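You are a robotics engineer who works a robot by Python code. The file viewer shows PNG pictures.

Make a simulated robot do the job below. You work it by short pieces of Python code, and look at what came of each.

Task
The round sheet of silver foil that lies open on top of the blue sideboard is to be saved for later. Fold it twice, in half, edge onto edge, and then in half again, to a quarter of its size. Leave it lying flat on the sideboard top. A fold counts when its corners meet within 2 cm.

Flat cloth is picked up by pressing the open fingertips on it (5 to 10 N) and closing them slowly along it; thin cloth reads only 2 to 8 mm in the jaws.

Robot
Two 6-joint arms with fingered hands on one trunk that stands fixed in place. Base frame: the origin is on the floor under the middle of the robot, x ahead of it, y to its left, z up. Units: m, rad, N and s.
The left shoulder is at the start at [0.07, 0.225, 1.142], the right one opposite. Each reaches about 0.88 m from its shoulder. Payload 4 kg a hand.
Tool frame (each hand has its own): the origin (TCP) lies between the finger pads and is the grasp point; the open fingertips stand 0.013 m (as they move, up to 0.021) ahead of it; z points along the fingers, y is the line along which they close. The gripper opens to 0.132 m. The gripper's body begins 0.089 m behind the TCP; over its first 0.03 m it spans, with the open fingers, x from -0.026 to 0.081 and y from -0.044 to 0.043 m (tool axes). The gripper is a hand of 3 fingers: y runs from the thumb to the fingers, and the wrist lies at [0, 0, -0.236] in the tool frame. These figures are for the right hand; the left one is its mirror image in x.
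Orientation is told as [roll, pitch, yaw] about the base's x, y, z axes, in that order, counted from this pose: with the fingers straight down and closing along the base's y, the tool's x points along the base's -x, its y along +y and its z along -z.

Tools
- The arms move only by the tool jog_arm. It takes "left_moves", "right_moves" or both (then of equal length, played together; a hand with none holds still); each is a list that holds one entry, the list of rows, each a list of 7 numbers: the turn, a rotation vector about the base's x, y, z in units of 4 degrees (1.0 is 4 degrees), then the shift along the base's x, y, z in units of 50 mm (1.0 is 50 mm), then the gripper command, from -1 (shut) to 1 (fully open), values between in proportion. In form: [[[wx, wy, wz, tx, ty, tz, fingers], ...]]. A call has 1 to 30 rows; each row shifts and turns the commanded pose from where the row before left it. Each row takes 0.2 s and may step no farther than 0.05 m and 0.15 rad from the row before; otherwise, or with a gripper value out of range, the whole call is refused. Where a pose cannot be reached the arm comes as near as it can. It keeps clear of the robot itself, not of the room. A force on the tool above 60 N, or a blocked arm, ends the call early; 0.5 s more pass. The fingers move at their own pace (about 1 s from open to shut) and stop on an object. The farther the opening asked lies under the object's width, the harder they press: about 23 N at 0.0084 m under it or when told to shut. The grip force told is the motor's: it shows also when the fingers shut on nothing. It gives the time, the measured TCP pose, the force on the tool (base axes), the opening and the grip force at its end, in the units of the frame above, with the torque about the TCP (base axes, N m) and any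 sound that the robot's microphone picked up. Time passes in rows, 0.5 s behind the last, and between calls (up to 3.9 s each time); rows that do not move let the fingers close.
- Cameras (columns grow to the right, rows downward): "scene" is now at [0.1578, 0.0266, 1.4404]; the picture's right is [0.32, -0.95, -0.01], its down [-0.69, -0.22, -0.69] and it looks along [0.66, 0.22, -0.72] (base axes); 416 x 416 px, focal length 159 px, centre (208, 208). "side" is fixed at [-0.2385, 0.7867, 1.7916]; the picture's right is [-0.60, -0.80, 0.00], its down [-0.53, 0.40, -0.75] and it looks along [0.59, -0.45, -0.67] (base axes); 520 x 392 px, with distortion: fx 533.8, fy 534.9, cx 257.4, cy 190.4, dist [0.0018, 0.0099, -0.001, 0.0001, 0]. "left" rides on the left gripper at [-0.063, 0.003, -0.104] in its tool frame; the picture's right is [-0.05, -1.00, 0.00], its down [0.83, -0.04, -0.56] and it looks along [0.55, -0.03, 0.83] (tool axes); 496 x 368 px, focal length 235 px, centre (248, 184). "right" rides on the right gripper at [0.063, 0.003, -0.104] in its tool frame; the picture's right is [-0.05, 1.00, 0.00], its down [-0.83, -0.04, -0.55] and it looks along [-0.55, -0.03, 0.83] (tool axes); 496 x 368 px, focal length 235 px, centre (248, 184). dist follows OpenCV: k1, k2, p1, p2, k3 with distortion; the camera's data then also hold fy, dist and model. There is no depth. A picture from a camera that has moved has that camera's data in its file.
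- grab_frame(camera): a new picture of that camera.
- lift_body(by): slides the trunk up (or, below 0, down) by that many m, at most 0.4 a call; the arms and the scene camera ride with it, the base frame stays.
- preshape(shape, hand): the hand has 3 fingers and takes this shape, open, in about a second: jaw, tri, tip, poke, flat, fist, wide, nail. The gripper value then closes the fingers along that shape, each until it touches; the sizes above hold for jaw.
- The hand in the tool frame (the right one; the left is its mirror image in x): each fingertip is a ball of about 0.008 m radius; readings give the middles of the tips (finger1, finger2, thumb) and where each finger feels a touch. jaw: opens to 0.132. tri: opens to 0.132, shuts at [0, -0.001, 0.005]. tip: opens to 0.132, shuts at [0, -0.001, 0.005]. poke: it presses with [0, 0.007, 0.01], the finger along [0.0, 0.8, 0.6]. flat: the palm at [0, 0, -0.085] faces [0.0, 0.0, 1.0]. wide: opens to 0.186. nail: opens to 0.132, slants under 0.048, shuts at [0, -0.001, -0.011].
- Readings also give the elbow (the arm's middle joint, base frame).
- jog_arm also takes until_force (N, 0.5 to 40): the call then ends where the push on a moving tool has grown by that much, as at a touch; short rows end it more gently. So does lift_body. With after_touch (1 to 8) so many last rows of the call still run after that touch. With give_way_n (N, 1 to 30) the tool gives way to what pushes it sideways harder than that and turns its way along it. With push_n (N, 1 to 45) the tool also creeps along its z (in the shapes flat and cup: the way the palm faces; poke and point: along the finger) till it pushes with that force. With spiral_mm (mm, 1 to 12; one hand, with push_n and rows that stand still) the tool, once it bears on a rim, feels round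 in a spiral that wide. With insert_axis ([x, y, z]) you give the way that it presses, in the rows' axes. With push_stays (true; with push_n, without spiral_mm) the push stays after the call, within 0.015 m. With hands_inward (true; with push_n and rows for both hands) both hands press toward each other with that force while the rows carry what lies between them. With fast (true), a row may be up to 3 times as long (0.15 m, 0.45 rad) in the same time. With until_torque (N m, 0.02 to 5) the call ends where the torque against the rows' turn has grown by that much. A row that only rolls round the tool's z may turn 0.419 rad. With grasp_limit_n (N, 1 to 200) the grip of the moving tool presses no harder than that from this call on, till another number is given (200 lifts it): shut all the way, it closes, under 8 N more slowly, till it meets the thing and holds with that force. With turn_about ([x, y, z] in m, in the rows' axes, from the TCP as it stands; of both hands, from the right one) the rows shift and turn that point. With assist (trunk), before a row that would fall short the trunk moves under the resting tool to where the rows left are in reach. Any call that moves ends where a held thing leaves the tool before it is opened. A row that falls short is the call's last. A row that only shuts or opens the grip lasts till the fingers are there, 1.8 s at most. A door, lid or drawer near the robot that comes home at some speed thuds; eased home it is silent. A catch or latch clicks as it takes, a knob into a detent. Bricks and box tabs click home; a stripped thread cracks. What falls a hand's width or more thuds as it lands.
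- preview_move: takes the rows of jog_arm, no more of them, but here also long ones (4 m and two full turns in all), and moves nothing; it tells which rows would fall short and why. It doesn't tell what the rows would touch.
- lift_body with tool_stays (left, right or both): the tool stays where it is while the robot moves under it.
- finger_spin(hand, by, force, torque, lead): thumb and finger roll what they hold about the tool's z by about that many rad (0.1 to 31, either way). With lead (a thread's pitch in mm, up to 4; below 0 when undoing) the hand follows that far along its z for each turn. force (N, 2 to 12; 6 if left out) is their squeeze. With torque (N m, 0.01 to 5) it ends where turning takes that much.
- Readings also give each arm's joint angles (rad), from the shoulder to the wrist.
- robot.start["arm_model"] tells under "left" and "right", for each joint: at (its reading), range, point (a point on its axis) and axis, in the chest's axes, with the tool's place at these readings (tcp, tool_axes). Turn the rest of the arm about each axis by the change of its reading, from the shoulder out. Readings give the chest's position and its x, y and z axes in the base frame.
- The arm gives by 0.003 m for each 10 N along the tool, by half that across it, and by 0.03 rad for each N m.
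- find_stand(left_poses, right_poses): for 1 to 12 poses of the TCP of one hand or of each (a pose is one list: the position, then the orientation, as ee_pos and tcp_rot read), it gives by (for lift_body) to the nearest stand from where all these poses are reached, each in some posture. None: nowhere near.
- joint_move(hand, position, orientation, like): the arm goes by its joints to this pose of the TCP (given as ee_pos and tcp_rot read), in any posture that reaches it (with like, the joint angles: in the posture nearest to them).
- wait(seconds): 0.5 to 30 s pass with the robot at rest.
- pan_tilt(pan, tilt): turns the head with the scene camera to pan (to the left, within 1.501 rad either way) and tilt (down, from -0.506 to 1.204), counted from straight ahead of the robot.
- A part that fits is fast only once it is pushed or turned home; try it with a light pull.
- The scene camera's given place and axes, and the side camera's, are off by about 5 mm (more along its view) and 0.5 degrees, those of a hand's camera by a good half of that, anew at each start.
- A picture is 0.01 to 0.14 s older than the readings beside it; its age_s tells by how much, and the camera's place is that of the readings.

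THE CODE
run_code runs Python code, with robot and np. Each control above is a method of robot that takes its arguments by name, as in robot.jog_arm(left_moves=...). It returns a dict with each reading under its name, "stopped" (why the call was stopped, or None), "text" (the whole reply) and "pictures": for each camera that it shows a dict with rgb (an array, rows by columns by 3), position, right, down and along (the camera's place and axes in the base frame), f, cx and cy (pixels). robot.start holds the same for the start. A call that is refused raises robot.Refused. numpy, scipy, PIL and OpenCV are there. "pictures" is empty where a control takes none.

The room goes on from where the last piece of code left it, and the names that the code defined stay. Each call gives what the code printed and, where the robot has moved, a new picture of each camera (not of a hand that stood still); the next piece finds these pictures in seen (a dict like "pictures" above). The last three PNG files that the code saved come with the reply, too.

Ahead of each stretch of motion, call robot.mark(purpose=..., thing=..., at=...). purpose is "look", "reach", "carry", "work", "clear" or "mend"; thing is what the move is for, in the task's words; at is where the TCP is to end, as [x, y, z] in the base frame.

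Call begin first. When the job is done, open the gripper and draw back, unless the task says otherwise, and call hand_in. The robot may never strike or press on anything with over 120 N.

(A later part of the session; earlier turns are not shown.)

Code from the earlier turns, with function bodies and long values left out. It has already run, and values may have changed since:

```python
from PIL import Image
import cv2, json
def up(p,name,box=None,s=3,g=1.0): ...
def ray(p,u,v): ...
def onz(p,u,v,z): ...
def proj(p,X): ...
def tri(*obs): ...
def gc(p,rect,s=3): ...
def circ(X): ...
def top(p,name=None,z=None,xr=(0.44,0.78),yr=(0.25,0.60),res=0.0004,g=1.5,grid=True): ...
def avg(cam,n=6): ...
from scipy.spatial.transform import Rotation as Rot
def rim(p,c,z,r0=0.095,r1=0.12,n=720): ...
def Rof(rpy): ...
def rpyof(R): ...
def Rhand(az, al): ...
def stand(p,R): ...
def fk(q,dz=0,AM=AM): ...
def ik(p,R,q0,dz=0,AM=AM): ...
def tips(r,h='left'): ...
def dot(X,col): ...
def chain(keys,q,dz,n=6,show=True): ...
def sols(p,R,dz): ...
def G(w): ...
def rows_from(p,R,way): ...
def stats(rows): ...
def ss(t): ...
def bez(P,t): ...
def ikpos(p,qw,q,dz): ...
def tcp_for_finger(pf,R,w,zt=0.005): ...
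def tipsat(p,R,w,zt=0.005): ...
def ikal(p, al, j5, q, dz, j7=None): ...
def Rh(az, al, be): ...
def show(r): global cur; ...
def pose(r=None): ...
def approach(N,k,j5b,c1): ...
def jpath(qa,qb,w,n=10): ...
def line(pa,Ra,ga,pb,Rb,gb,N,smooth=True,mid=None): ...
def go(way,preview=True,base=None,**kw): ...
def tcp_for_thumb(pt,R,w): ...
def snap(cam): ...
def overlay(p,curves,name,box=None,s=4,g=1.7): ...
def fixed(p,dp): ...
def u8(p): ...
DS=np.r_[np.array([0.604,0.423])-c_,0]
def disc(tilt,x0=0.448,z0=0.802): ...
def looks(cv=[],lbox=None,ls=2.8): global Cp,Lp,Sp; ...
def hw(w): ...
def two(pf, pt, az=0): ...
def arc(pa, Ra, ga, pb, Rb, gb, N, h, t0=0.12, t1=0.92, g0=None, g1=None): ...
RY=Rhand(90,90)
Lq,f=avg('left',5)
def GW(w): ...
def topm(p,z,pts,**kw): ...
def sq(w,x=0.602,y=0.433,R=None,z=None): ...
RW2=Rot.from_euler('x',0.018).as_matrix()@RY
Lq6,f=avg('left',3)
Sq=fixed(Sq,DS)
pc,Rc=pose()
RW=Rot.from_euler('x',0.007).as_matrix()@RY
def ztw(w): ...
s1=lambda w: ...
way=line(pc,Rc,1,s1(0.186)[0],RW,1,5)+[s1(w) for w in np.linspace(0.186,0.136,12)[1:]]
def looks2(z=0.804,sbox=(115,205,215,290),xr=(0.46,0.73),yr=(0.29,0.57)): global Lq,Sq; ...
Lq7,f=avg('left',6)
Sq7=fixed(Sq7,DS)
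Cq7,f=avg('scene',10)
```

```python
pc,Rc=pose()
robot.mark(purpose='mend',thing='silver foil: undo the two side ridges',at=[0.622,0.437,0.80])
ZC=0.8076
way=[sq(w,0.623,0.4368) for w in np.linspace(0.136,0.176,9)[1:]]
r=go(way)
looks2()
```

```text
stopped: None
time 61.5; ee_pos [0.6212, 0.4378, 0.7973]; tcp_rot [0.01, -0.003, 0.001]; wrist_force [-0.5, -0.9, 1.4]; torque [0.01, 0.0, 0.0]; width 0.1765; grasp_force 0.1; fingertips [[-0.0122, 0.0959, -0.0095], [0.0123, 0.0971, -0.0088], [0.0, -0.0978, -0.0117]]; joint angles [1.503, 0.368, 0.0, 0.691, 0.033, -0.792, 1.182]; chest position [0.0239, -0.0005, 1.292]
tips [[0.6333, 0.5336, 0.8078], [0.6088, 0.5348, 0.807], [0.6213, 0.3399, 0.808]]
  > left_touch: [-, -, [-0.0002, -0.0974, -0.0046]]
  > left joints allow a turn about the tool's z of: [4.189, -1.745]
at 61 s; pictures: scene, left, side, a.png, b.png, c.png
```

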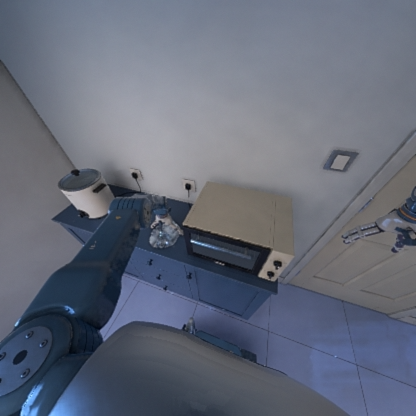

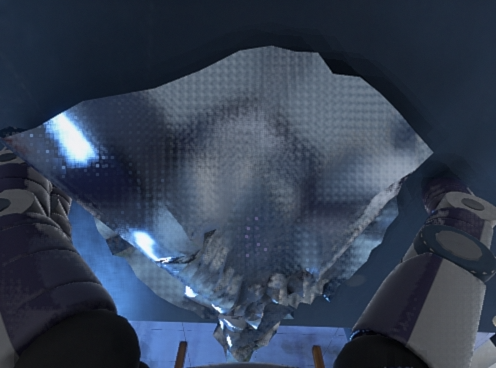

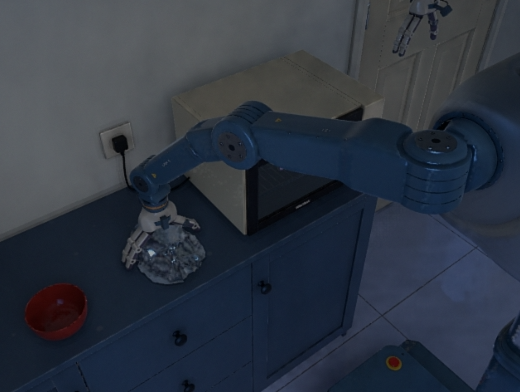

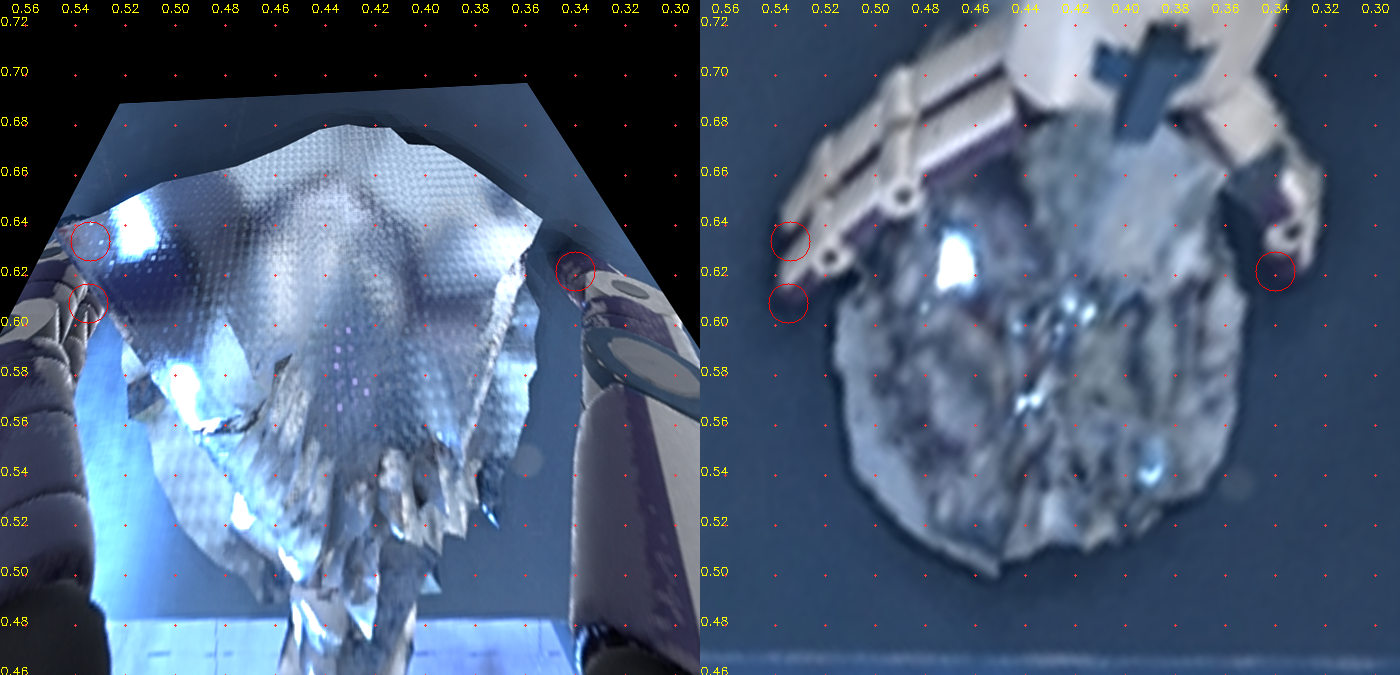

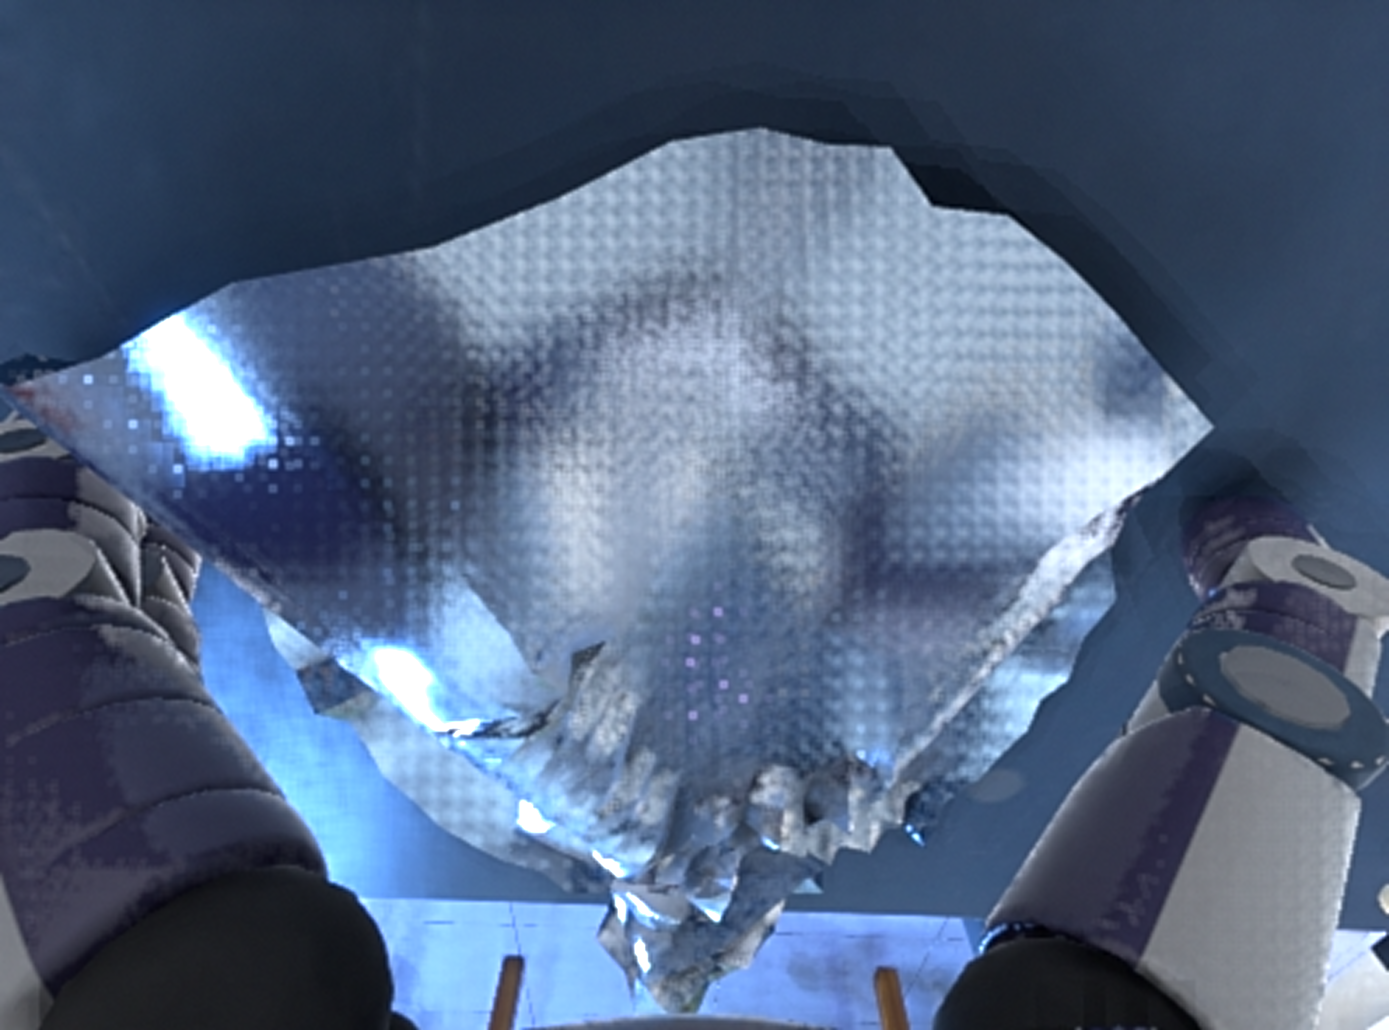

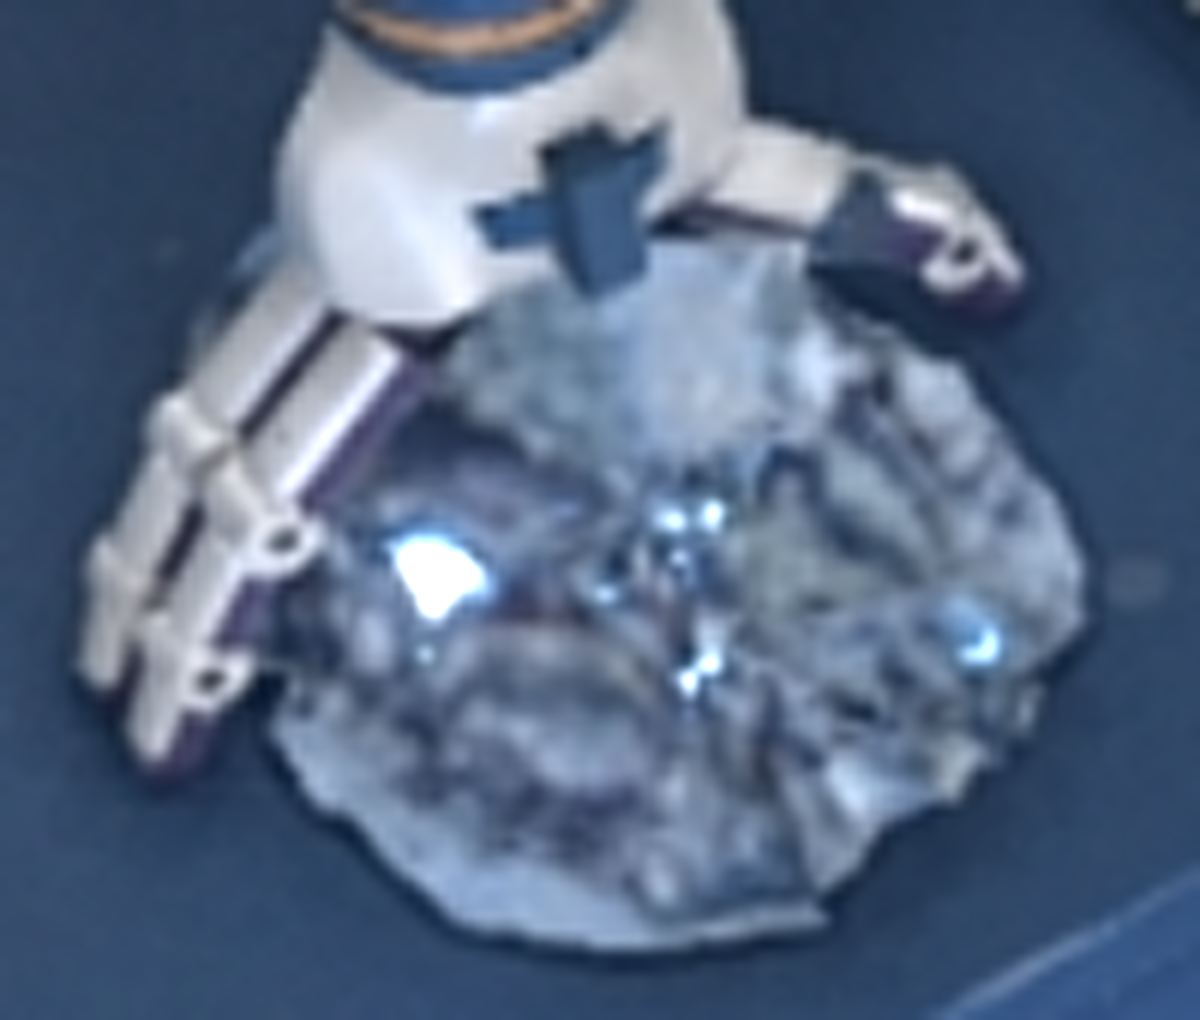

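```python
pc,Rc=pose();V=[Lq]
robot.mark(purpose='look',thing='shape of the silver foil',at=[0.62,0.437,0.92])
r=go(line(pc,Rc,GW(0.18),np.array([0.617,0.437,0.915]),RY,1,8))
looks2(xr=(0.45,0.72));V.append(Lq);SV=[Sq]
```

```text
stopped: None
time 64.2; ee_pos [0.6176, 0.4373, 0.9156]; tcp_rot [-0.003, 0.002, 0.002]; wrist_force [0.1, -0.4, 0.5]; torque [-0.01, -0.01, 0.01]; width 0.1851; grasp_force 0.0; fingertips [[-0.0113, 0.1024, -0.0128], [0.0122, 0.1032, -0.0129], [-0.0005, -0.1006, -0.0145]]; joint angles [1.906, 0.438, 0.0, 1.066, -0.18, -0.801, 1.279]; chest position [0.024, -0.0004, 1.292]
tips [[0.6287, 0.5398, 0.9281], [0.6052, 0.5405, 0.9282], [0.6183, 0.3367, 0.9304]]
  > left joints allow a turn about the tool's z of: [4.189, -1.745]
at 64 s; pictures: scene, left, side, a.png, b.png, c.png
```

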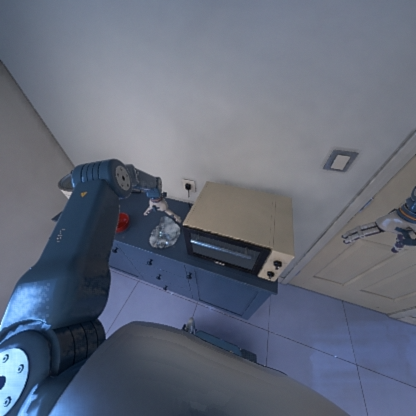

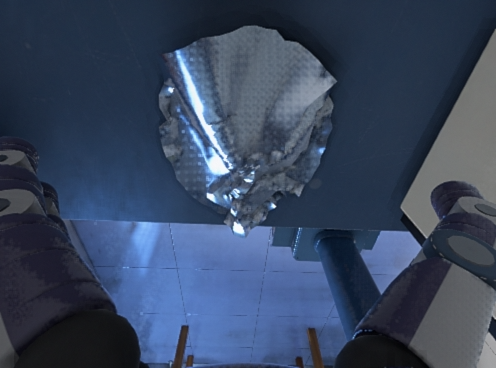

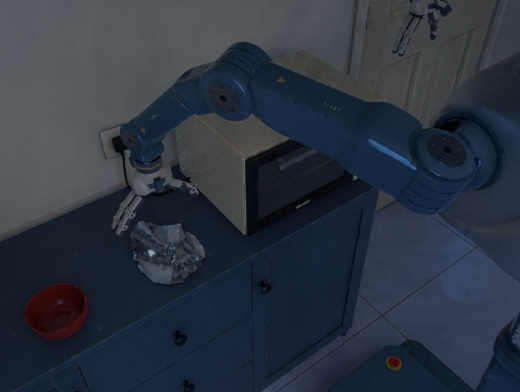

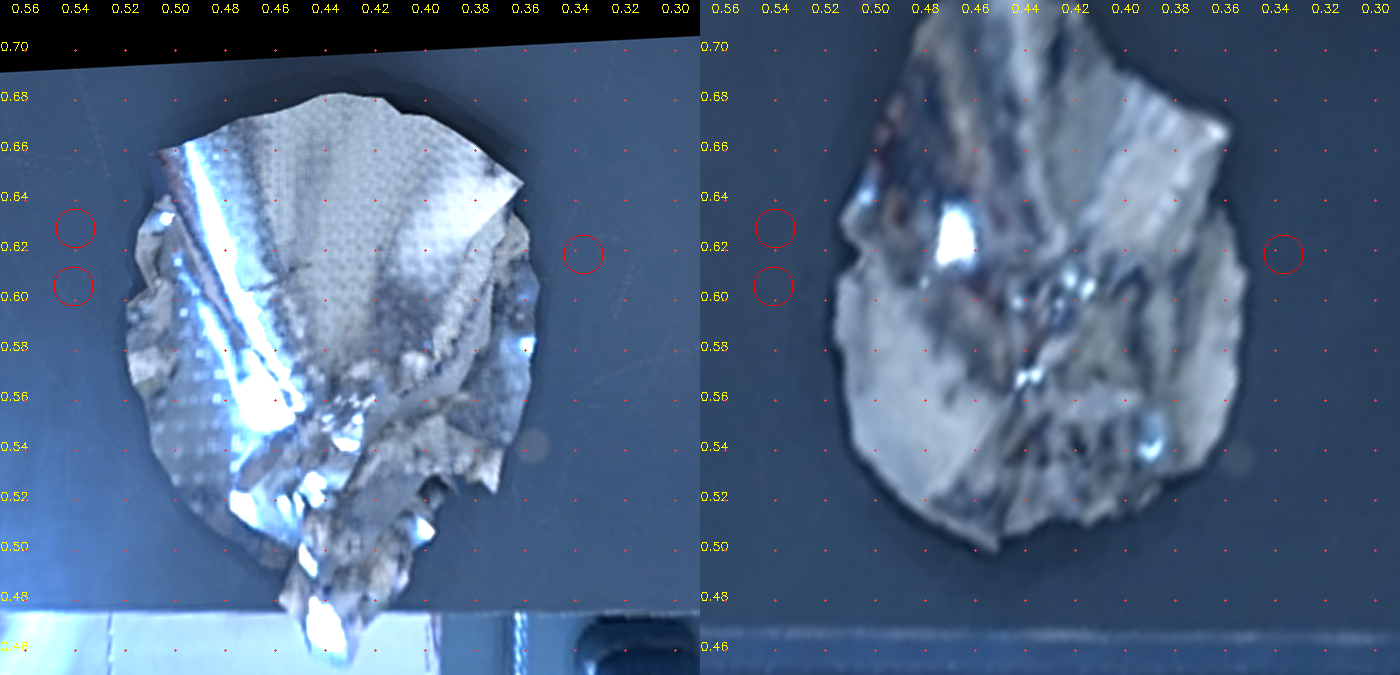

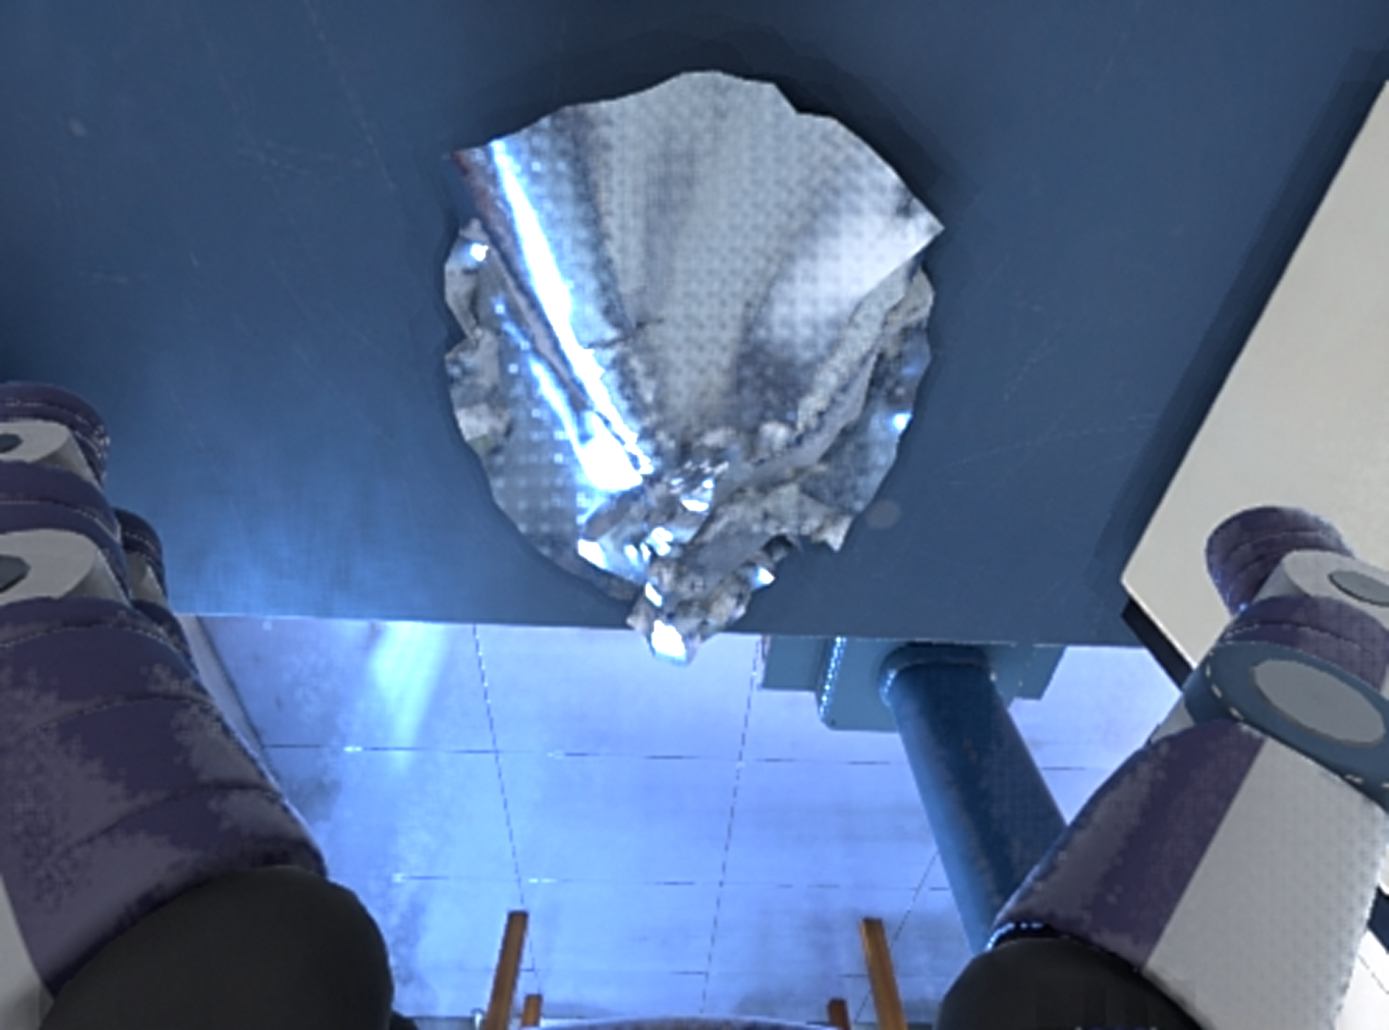

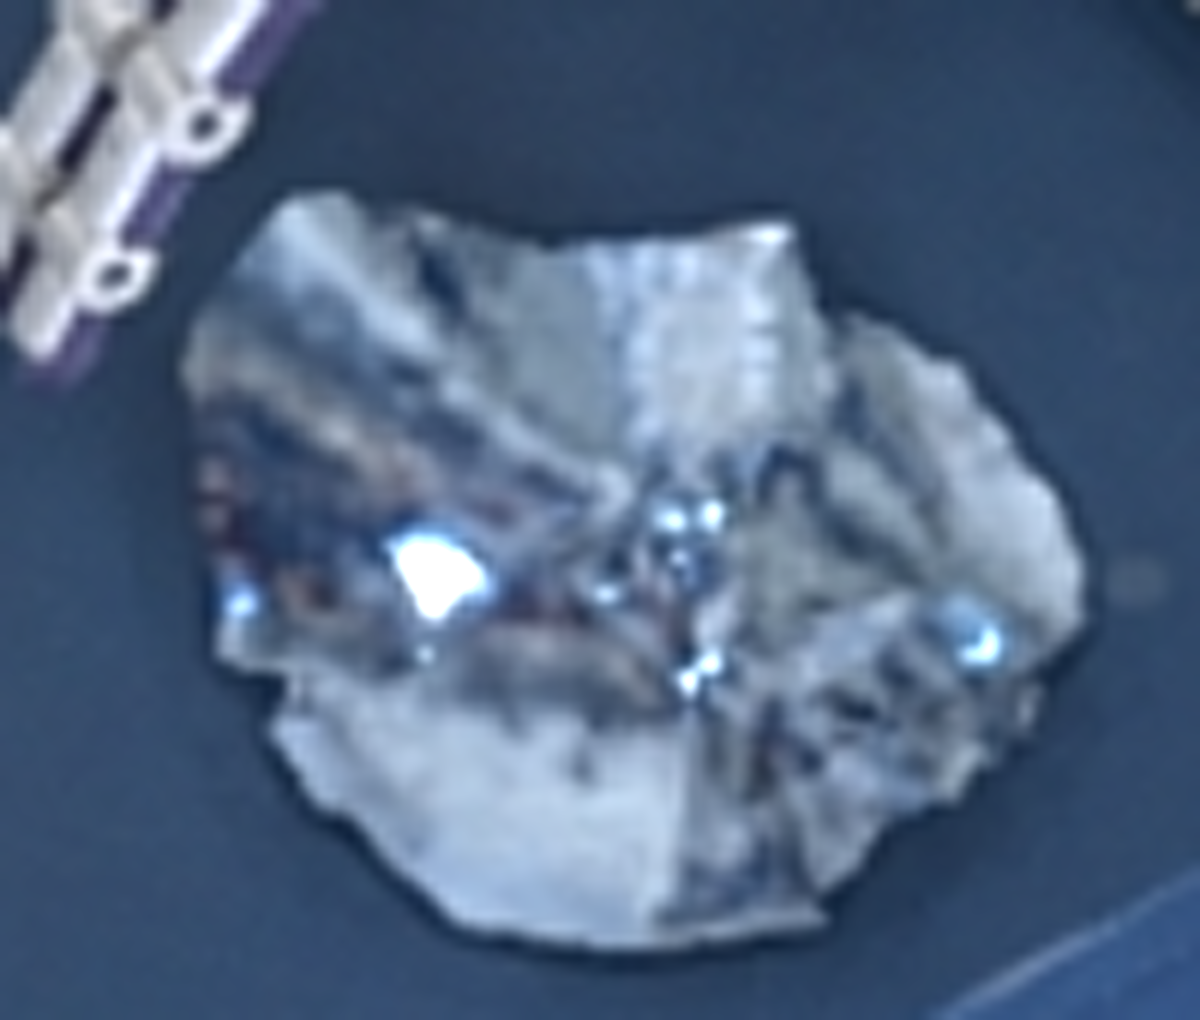

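```python
def epi(pa,pts,pb,name,box,s,g=2.4,zs=(0.80,0.81,0.82,0.83,0.84,0.85,0.86,0.87,0.88)):
    im=np.asarray(pb['rgb']);im=np.clip(cv2.resize(im[box[1]:box[3],box[0]:box[2]].astype(np.float32),None,fx=s,fy=s,interpolation=cv2.INTER_CUBIC)*g,0,255).astype(np.uint8)
    cols=[(255,0,0),(0,255,0),(255,255,0),(255,0,255),(0,255,255),(255,128,0)]
    for i,(u,v) in enumerate(pts):
        X=np.array([onz(pa,u,v,z) for z in zs]);uv=(proj(pb,X)-box[:2])*s;c=cols[i%6]
        for k,(a,b) in enumerate(uv): cv2.circle(im,(int(a),int(b)),4 if k%2==0 else 2,c,-1)
        cv2.putText(im,str(i),(int(uv[0,0])+5,int(uv[0,1])+18),0,0.7,c,2)
    Image.fromarray(im).save(name)
hp=np.array([(450,157),(492,142),(570,107),(635,92),(705,72),(775,85),(835,118),(880,165),(943,228),(690,480),(675,662),(447,265),(932,295)])/2.8
epi(V[1],hp,SV[0],'a.png',np.array((115,205,215,290)),12)
for k,(a,b) in {'left ear':((0,385),(450,157)),'l2':((232,283),(492,142)),'top':((762,127),(705,72)),'n1':((890,148),(775,85)),'notch':((932,205),(798,112)),'n2':((1008,214),(835,118)),'right ear':((1214,427),(943,228))}.items():
    X,e=tri((V[0],a[0]/2.8,a[1]/2.8),(V[1],b[0]/2.8,b[1]/2.8));print(k,np.round(X,3),np.round(e[0],4))
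up(V[1],'b.png',box=(140,10,360,250),s=5,g=2.0)
```

```text
left ear [0.663 0.492 0.855] 0.0005
l2 [0.664 0.489 0.829] 0.0004
top [0.683 0.436 0.865] 0.0007
n1 [0.68  0.418 0.821] 0.0003
notch [0.675 0.411 0.818] 0.0004
n2 [0.674 0.401 0.814] 0.0004
right ear [0.649 0.366 0.819] 0.0001
at 64 s; pictures: a.png, b.png
```

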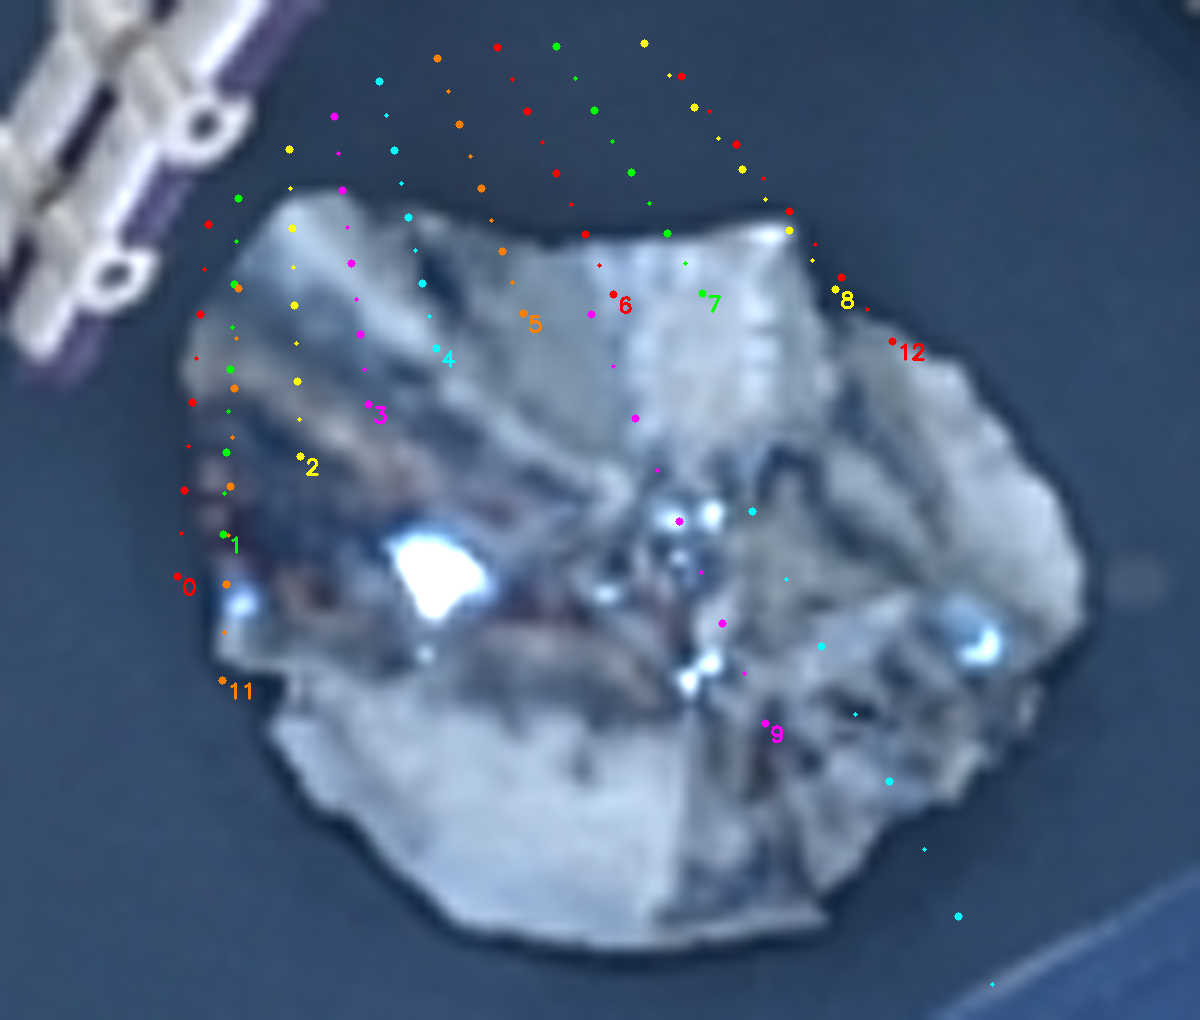

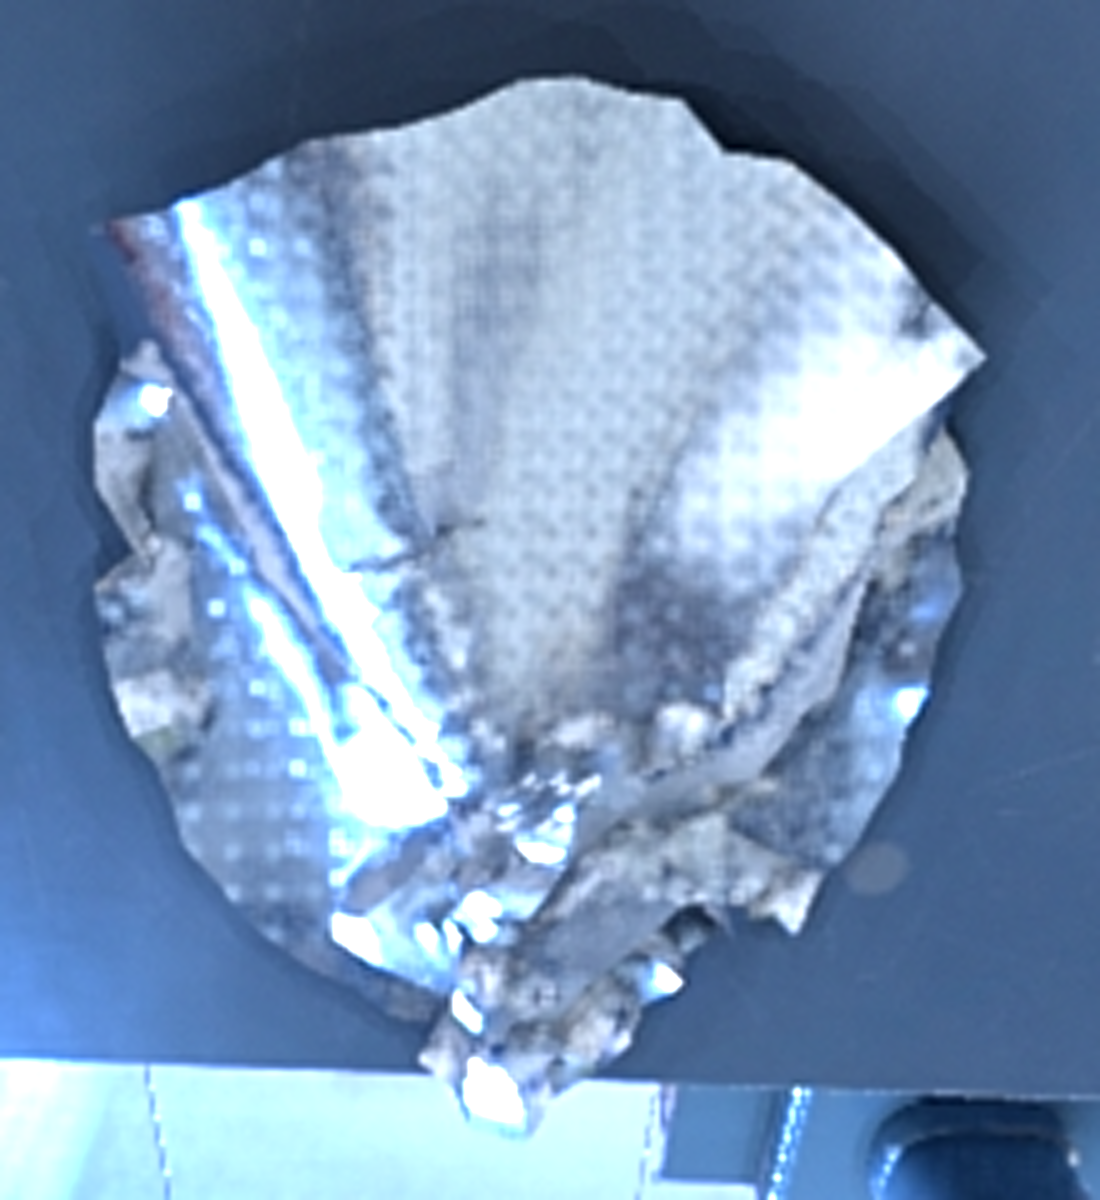

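```python
pc,Rc=pose()
ZC=0.8078
s2=lambda w,z=None:sq(w,0.582,0.4372,z=z)
robot.mark(purpose='work',thing='silver foil: first fold, left edge to right edge',at=[0.582,0.437,0.813])
pa=s2(0.172)[0]
way=line(pc,Rc,1,pa,RW,GW(0.172),11,mid=[(0.582,0.4372,0.88),(0.582,0.4372,0.83)])+[s2(w) for w in np.linspace(0.172,0.125,11)[1:]]
r=go(way)
looks2(xr=(0.45,0.72))
```

```text
stopped: None
time 69.3; ee_pos [0.5824, 0.4367, 0.815]; tcp_rot [0.005, -0.009, -0.004]; wrist_force [-0.4, -0.8, 4.4]; torque [-0.08, 0.01, 0.0]; width 0.1159; grasp_force 2.9; fingertips [[-0.0124, 0.0619, 0.0083], [0.0121, 0.0625, 0.0079], [-0.0004, -0.0597, 0.0061]]; joint angles [1.705, 0.433, 0.0, 1.068, -0.086, -0.6, 1.208]; chest position [0.0234, -0.0016, 1.2916]
tips [[0.5951, 0.4986, 0.8071], [0.5706, 0.4993, 0.8073], [0.5826, 0.377, 0.8086]]
  > left_touch: [[-0.0078, 0.066, 0.015], [0.0153, 0.0657, 0.0154], [0.0028, -0.0656, 0.0153]]
  > left joints allow a turn about the tool's z of: [4.189, -1.745]
at 69 s; pictures: scene, left, side, a.png, b.png, c.png
```

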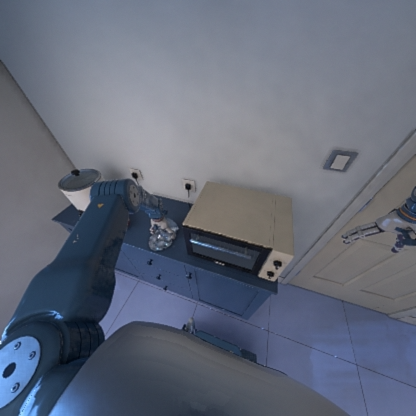

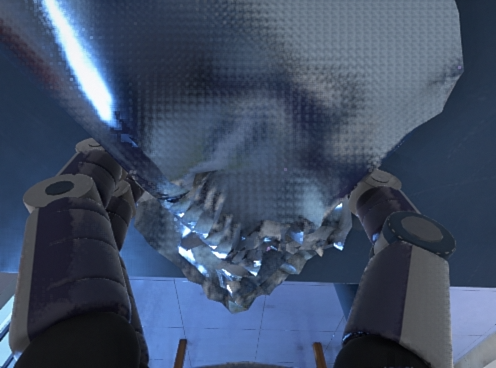

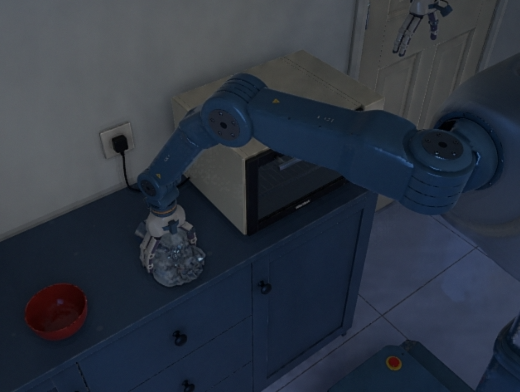

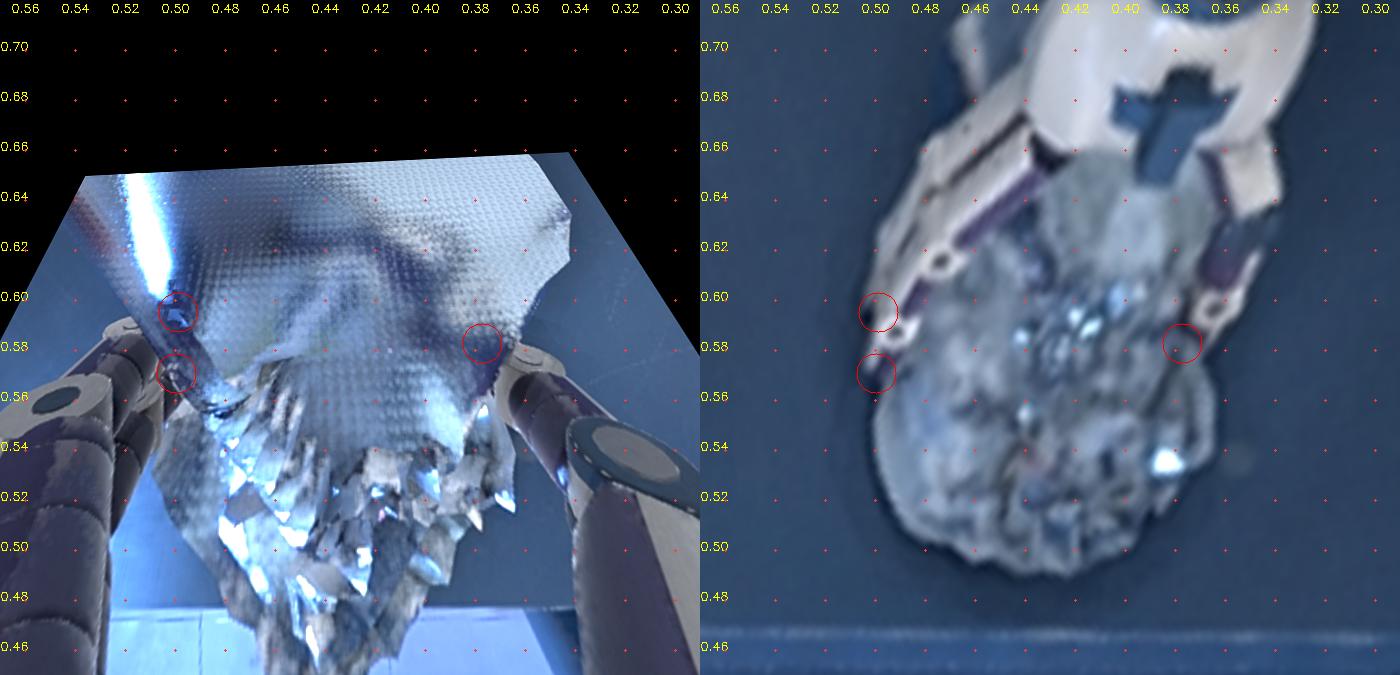

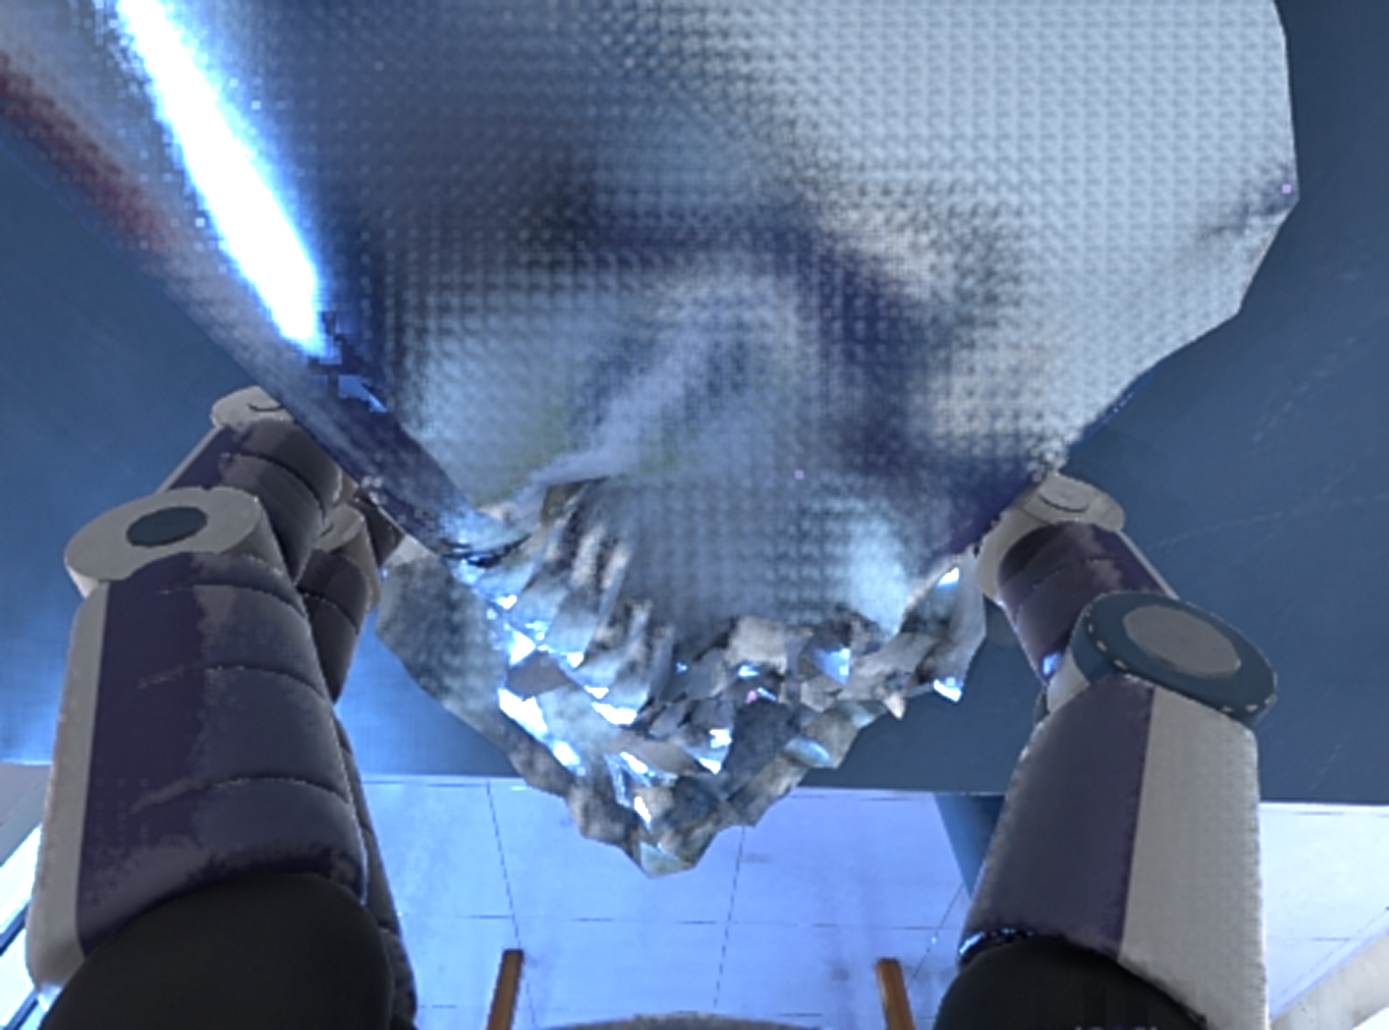

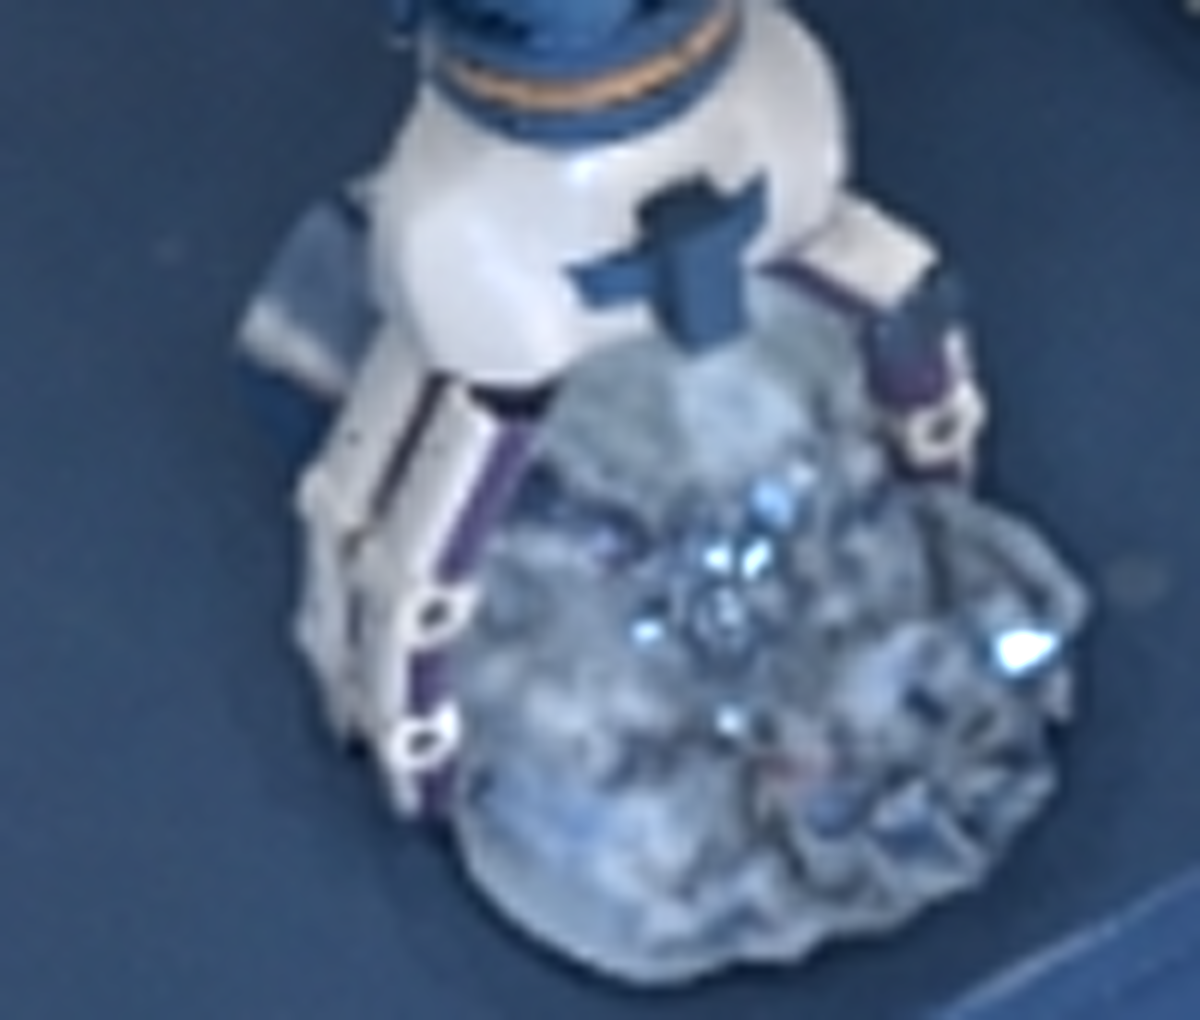

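```python
pc,Rc=pose();V=[Lq]
robot.mark(purpose='mend',thing='silver foil: let go, its middle does not bend',at=[0.61,0.437,0.92])
way=[(pc+[0,0,0.003],RY,GW(0.125)),(pc+[0,0,0.004],RY,GW(0.145)),(pc+[0,0,0.004],RY,GW(0.165))]+line(pc+[0,0,0.004],RY,GW(0.17),np.array([0.61,0.437,0.92]),RY,GW(0.17),8,mid=[(0.582,0.437,0.90)])
r=go(way)
looks2(xr=(0.45,0.72));V.append(Lq);SV=[Sq]
up(Lq,'b.png',box=(140,10,360,250),s=5,g=2.0)
```

```text
stopped: None
time 72.4; ee_pos [0.6084, 0.4372, 0.9163]; tcp_rot [0.006, 0.003, 0.001]; wrist_force [0.2, 0.2, -0.3]; torque [0.0, 0.0, -0.01]; width 0.1713; grasp_force 0.1; fingertips [[-0.0117, 0.0927, -0.0072], [0.0118, 0.0929, -0.0069], [-0.0008, -0.0937, -0.0094]]; joint angles [1.937, 0.449, 0.0, 1.126, -0.222, -0.771, 1.307]; chest position [0.0257, 0.0006, 1.292]
tips [[0.62, 0.5299, 0.924], [0.5965, 0.53, 0.9238], [0.6093, 0.3434, 0.9251]]
  > left joints allow a turn about the tool's z of: [4.189, -1.745]
at 72 s; pictures: scene, left, side, a.png, c.png, b.png
```

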